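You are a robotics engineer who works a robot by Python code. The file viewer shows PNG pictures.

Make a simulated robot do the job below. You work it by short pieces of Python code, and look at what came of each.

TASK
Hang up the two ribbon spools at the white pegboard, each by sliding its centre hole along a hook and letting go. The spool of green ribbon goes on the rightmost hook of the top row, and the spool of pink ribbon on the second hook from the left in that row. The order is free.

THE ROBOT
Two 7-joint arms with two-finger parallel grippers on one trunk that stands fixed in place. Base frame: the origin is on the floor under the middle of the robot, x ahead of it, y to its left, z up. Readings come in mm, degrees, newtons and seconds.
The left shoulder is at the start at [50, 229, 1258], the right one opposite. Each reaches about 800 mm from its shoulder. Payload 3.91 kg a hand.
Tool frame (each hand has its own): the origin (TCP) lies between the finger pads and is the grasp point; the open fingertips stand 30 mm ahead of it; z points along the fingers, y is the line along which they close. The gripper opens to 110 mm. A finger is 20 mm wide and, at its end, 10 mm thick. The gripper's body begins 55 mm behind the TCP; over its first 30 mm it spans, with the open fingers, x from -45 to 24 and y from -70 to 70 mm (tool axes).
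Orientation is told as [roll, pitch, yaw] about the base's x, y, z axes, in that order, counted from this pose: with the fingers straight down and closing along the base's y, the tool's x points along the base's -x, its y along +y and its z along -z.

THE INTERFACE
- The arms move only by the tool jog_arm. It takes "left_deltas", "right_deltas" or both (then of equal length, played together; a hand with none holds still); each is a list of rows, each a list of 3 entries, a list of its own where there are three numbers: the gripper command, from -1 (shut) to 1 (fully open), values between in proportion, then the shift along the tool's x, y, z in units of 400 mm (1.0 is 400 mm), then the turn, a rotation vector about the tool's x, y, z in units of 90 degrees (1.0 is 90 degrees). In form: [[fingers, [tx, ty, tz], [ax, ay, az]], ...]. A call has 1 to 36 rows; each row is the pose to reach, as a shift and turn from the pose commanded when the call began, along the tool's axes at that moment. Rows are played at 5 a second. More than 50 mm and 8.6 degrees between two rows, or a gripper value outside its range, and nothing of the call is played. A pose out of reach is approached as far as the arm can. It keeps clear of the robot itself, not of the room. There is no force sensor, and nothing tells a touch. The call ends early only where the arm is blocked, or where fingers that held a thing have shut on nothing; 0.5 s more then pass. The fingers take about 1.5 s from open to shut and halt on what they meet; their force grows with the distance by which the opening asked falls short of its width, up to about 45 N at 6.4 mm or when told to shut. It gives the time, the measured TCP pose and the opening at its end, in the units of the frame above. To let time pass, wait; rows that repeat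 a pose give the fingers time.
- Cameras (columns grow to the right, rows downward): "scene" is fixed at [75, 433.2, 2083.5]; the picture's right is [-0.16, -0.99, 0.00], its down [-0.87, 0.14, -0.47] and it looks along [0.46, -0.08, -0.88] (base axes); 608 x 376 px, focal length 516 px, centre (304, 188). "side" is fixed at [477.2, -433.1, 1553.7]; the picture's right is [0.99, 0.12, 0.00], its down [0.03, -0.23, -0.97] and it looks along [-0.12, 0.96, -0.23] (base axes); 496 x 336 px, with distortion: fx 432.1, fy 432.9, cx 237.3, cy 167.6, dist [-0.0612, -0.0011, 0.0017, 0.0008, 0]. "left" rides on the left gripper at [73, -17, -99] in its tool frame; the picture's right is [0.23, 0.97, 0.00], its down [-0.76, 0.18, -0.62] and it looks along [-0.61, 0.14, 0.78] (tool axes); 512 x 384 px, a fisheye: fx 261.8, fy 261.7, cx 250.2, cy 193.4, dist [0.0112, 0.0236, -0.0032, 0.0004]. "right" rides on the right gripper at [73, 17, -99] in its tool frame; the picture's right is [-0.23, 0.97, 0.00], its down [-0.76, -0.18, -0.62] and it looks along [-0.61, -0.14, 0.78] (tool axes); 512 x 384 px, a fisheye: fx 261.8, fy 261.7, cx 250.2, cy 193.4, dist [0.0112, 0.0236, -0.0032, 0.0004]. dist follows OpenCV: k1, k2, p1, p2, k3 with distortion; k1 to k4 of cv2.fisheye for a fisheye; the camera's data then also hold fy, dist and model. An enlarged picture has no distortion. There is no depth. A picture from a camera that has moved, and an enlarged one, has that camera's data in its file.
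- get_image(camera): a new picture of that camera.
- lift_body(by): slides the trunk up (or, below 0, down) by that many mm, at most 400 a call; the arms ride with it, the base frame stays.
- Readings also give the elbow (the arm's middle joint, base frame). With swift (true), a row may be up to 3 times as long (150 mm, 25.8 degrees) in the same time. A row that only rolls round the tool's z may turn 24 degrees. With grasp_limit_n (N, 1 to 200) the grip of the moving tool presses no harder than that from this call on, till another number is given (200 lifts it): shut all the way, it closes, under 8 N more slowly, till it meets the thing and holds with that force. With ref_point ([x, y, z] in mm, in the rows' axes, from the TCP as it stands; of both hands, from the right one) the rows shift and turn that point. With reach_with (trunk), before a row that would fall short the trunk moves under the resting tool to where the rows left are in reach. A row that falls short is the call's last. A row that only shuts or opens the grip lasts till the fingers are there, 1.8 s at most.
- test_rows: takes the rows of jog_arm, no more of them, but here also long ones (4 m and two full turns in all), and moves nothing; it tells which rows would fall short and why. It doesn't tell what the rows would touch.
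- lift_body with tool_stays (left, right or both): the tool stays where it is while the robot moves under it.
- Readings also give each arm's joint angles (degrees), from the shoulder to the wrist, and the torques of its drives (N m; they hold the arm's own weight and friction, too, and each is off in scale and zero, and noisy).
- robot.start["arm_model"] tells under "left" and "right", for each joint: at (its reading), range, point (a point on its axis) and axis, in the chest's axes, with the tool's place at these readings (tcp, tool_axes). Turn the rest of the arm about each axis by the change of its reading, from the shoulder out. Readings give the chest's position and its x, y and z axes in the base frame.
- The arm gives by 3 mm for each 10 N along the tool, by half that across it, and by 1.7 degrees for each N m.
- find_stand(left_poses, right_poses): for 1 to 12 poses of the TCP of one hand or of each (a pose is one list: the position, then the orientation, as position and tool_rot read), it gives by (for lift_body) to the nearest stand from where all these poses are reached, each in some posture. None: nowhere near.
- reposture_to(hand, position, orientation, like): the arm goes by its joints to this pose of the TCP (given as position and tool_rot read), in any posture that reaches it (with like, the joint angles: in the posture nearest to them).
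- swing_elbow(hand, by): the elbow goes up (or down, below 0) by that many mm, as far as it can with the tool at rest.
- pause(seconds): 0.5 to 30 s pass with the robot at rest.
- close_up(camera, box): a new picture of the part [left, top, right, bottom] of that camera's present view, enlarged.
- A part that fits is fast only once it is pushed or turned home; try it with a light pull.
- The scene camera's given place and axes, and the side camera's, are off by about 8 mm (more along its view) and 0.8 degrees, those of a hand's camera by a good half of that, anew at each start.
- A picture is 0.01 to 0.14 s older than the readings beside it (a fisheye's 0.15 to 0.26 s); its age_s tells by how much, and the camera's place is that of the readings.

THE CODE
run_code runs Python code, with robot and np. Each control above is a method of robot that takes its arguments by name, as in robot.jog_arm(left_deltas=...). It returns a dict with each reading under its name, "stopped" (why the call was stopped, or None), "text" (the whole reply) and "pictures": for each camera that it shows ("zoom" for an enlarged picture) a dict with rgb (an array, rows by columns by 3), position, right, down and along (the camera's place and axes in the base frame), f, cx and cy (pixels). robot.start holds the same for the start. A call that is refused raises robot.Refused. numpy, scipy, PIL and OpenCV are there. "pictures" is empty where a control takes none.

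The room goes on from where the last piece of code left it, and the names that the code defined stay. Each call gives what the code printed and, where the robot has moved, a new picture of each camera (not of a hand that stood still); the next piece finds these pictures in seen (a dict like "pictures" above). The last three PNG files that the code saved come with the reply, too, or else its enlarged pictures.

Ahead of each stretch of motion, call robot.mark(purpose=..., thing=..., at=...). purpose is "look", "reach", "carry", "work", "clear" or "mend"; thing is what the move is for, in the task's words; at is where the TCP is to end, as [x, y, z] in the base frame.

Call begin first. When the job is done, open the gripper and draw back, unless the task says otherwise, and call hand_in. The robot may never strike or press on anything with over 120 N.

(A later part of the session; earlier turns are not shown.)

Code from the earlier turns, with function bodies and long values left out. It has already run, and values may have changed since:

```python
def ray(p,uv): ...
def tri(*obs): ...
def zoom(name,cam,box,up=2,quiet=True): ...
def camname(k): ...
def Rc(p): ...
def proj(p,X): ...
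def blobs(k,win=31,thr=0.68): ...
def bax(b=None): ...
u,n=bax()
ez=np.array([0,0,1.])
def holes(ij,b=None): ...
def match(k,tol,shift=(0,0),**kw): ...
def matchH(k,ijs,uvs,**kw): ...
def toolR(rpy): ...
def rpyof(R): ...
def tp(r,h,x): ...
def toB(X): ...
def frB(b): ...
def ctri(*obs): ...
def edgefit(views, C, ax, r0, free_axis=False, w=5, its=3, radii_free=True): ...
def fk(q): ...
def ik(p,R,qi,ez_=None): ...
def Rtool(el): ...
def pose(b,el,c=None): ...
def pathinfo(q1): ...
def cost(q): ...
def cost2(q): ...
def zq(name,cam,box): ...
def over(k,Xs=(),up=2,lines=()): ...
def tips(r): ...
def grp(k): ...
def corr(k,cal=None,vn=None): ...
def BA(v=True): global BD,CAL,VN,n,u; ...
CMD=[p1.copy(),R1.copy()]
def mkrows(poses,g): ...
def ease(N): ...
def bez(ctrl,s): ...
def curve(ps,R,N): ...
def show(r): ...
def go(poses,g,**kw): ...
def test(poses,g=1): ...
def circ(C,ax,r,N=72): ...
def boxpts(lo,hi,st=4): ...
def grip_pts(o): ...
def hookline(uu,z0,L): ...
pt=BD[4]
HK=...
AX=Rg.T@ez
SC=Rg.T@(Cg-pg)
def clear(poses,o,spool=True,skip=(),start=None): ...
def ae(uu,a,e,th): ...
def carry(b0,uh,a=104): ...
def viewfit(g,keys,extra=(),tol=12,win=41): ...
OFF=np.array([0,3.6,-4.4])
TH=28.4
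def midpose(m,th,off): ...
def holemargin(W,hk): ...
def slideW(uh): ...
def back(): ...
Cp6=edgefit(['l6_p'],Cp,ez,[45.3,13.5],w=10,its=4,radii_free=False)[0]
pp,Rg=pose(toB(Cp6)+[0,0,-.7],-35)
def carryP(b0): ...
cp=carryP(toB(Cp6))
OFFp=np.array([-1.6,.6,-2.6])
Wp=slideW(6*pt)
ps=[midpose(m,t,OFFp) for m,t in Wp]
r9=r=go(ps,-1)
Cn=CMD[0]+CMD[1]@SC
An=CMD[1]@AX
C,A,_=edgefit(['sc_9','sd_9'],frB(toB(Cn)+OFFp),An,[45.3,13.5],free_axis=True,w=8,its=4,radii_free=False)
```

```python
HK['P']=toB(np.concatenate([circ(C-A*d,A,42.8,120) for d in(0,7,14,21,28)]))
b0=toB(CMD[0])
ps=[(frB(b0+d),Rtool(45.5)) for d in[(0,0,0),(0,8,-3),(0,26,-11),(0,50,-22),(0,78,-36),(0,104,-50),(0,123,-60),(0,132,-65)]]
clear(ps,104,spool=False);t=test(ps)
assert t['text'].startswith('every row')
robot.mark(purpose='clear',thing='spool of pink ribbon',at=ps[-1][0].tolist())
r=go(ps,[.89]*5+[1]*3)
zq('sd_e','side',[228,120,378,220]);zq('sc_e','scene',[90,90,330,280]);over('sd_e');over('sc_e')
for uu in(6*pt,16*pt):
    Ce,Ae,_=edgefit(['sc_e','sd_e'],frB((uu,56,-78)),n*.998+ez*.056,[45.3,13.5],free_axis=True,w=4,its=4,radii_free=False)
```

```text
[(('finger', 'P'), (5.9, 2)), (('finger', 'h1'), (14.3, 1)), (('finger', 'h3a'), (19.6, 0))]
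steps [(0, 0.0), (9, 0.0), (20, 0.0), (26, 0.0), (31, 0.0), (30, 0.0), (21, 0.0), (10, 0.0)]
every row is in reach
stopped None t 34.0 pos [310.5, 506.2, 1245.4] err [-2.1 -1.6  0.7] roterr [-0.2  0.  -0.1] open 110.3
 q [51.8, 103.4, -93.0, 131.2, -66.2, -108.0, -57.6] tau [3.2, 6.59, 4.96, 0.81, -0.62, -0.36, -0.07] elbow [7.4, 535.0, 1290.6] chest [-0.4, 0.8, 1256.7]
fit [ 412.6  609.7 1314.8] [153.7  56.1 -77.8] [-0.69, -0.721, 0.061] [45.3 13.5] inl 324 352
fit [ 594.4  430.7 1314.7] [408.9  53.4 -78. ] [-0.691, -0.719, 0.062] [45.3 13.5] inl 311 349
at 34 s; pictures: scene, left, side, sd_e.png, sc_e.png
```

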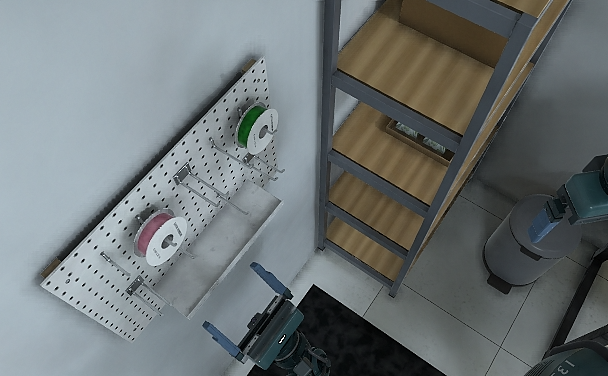

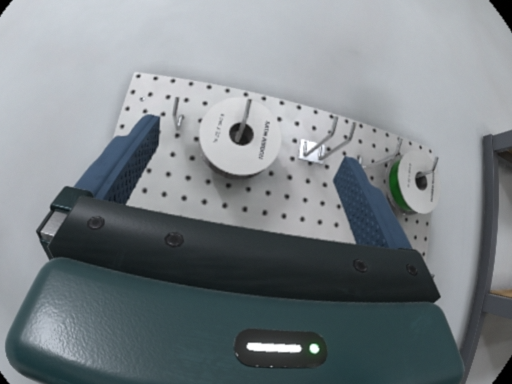

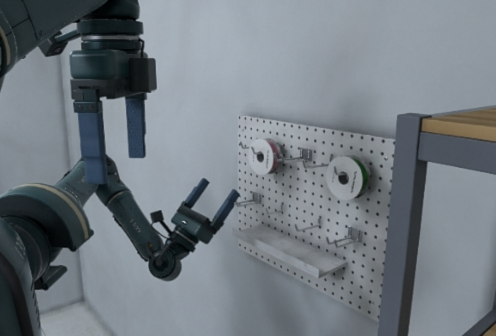

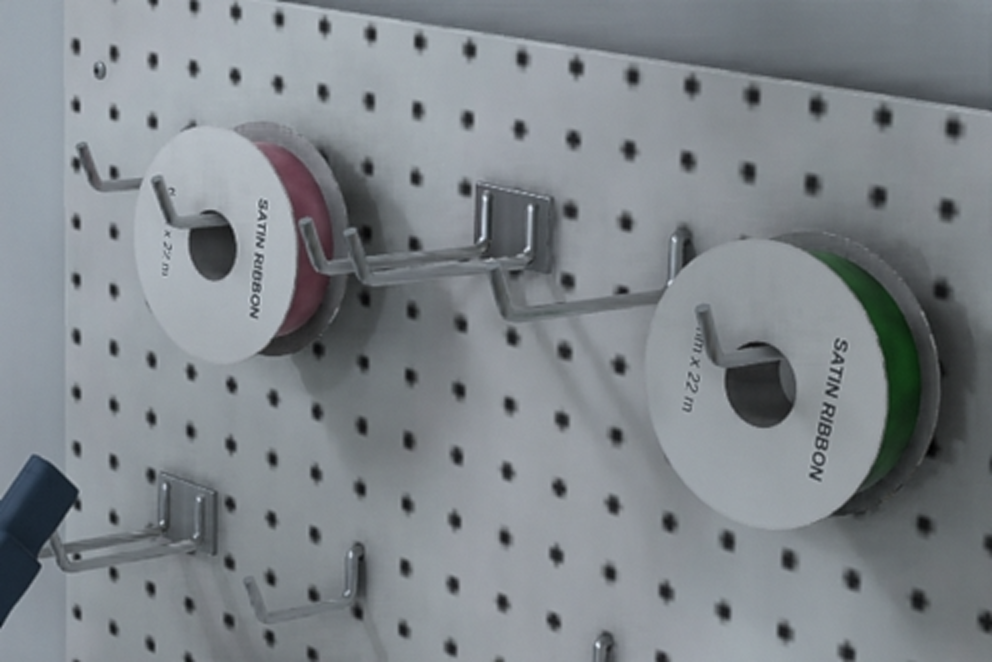

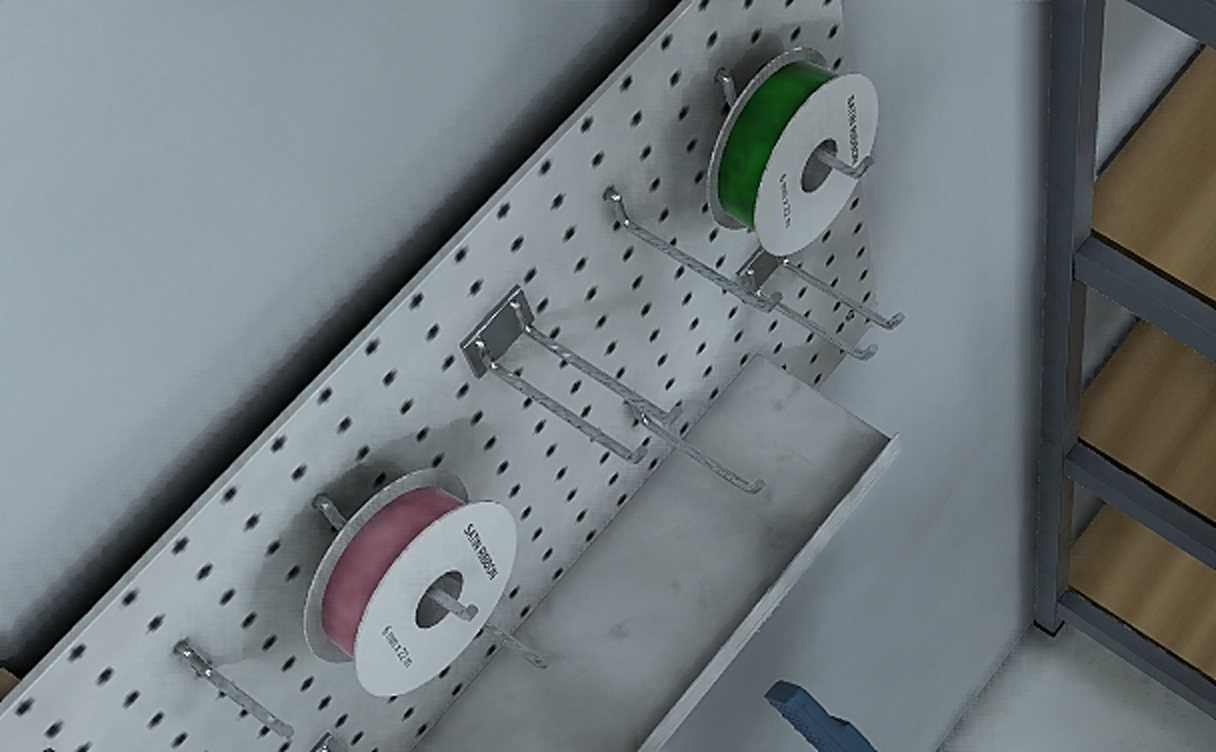

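Request:
hand_in()

```text
Handed in.
```

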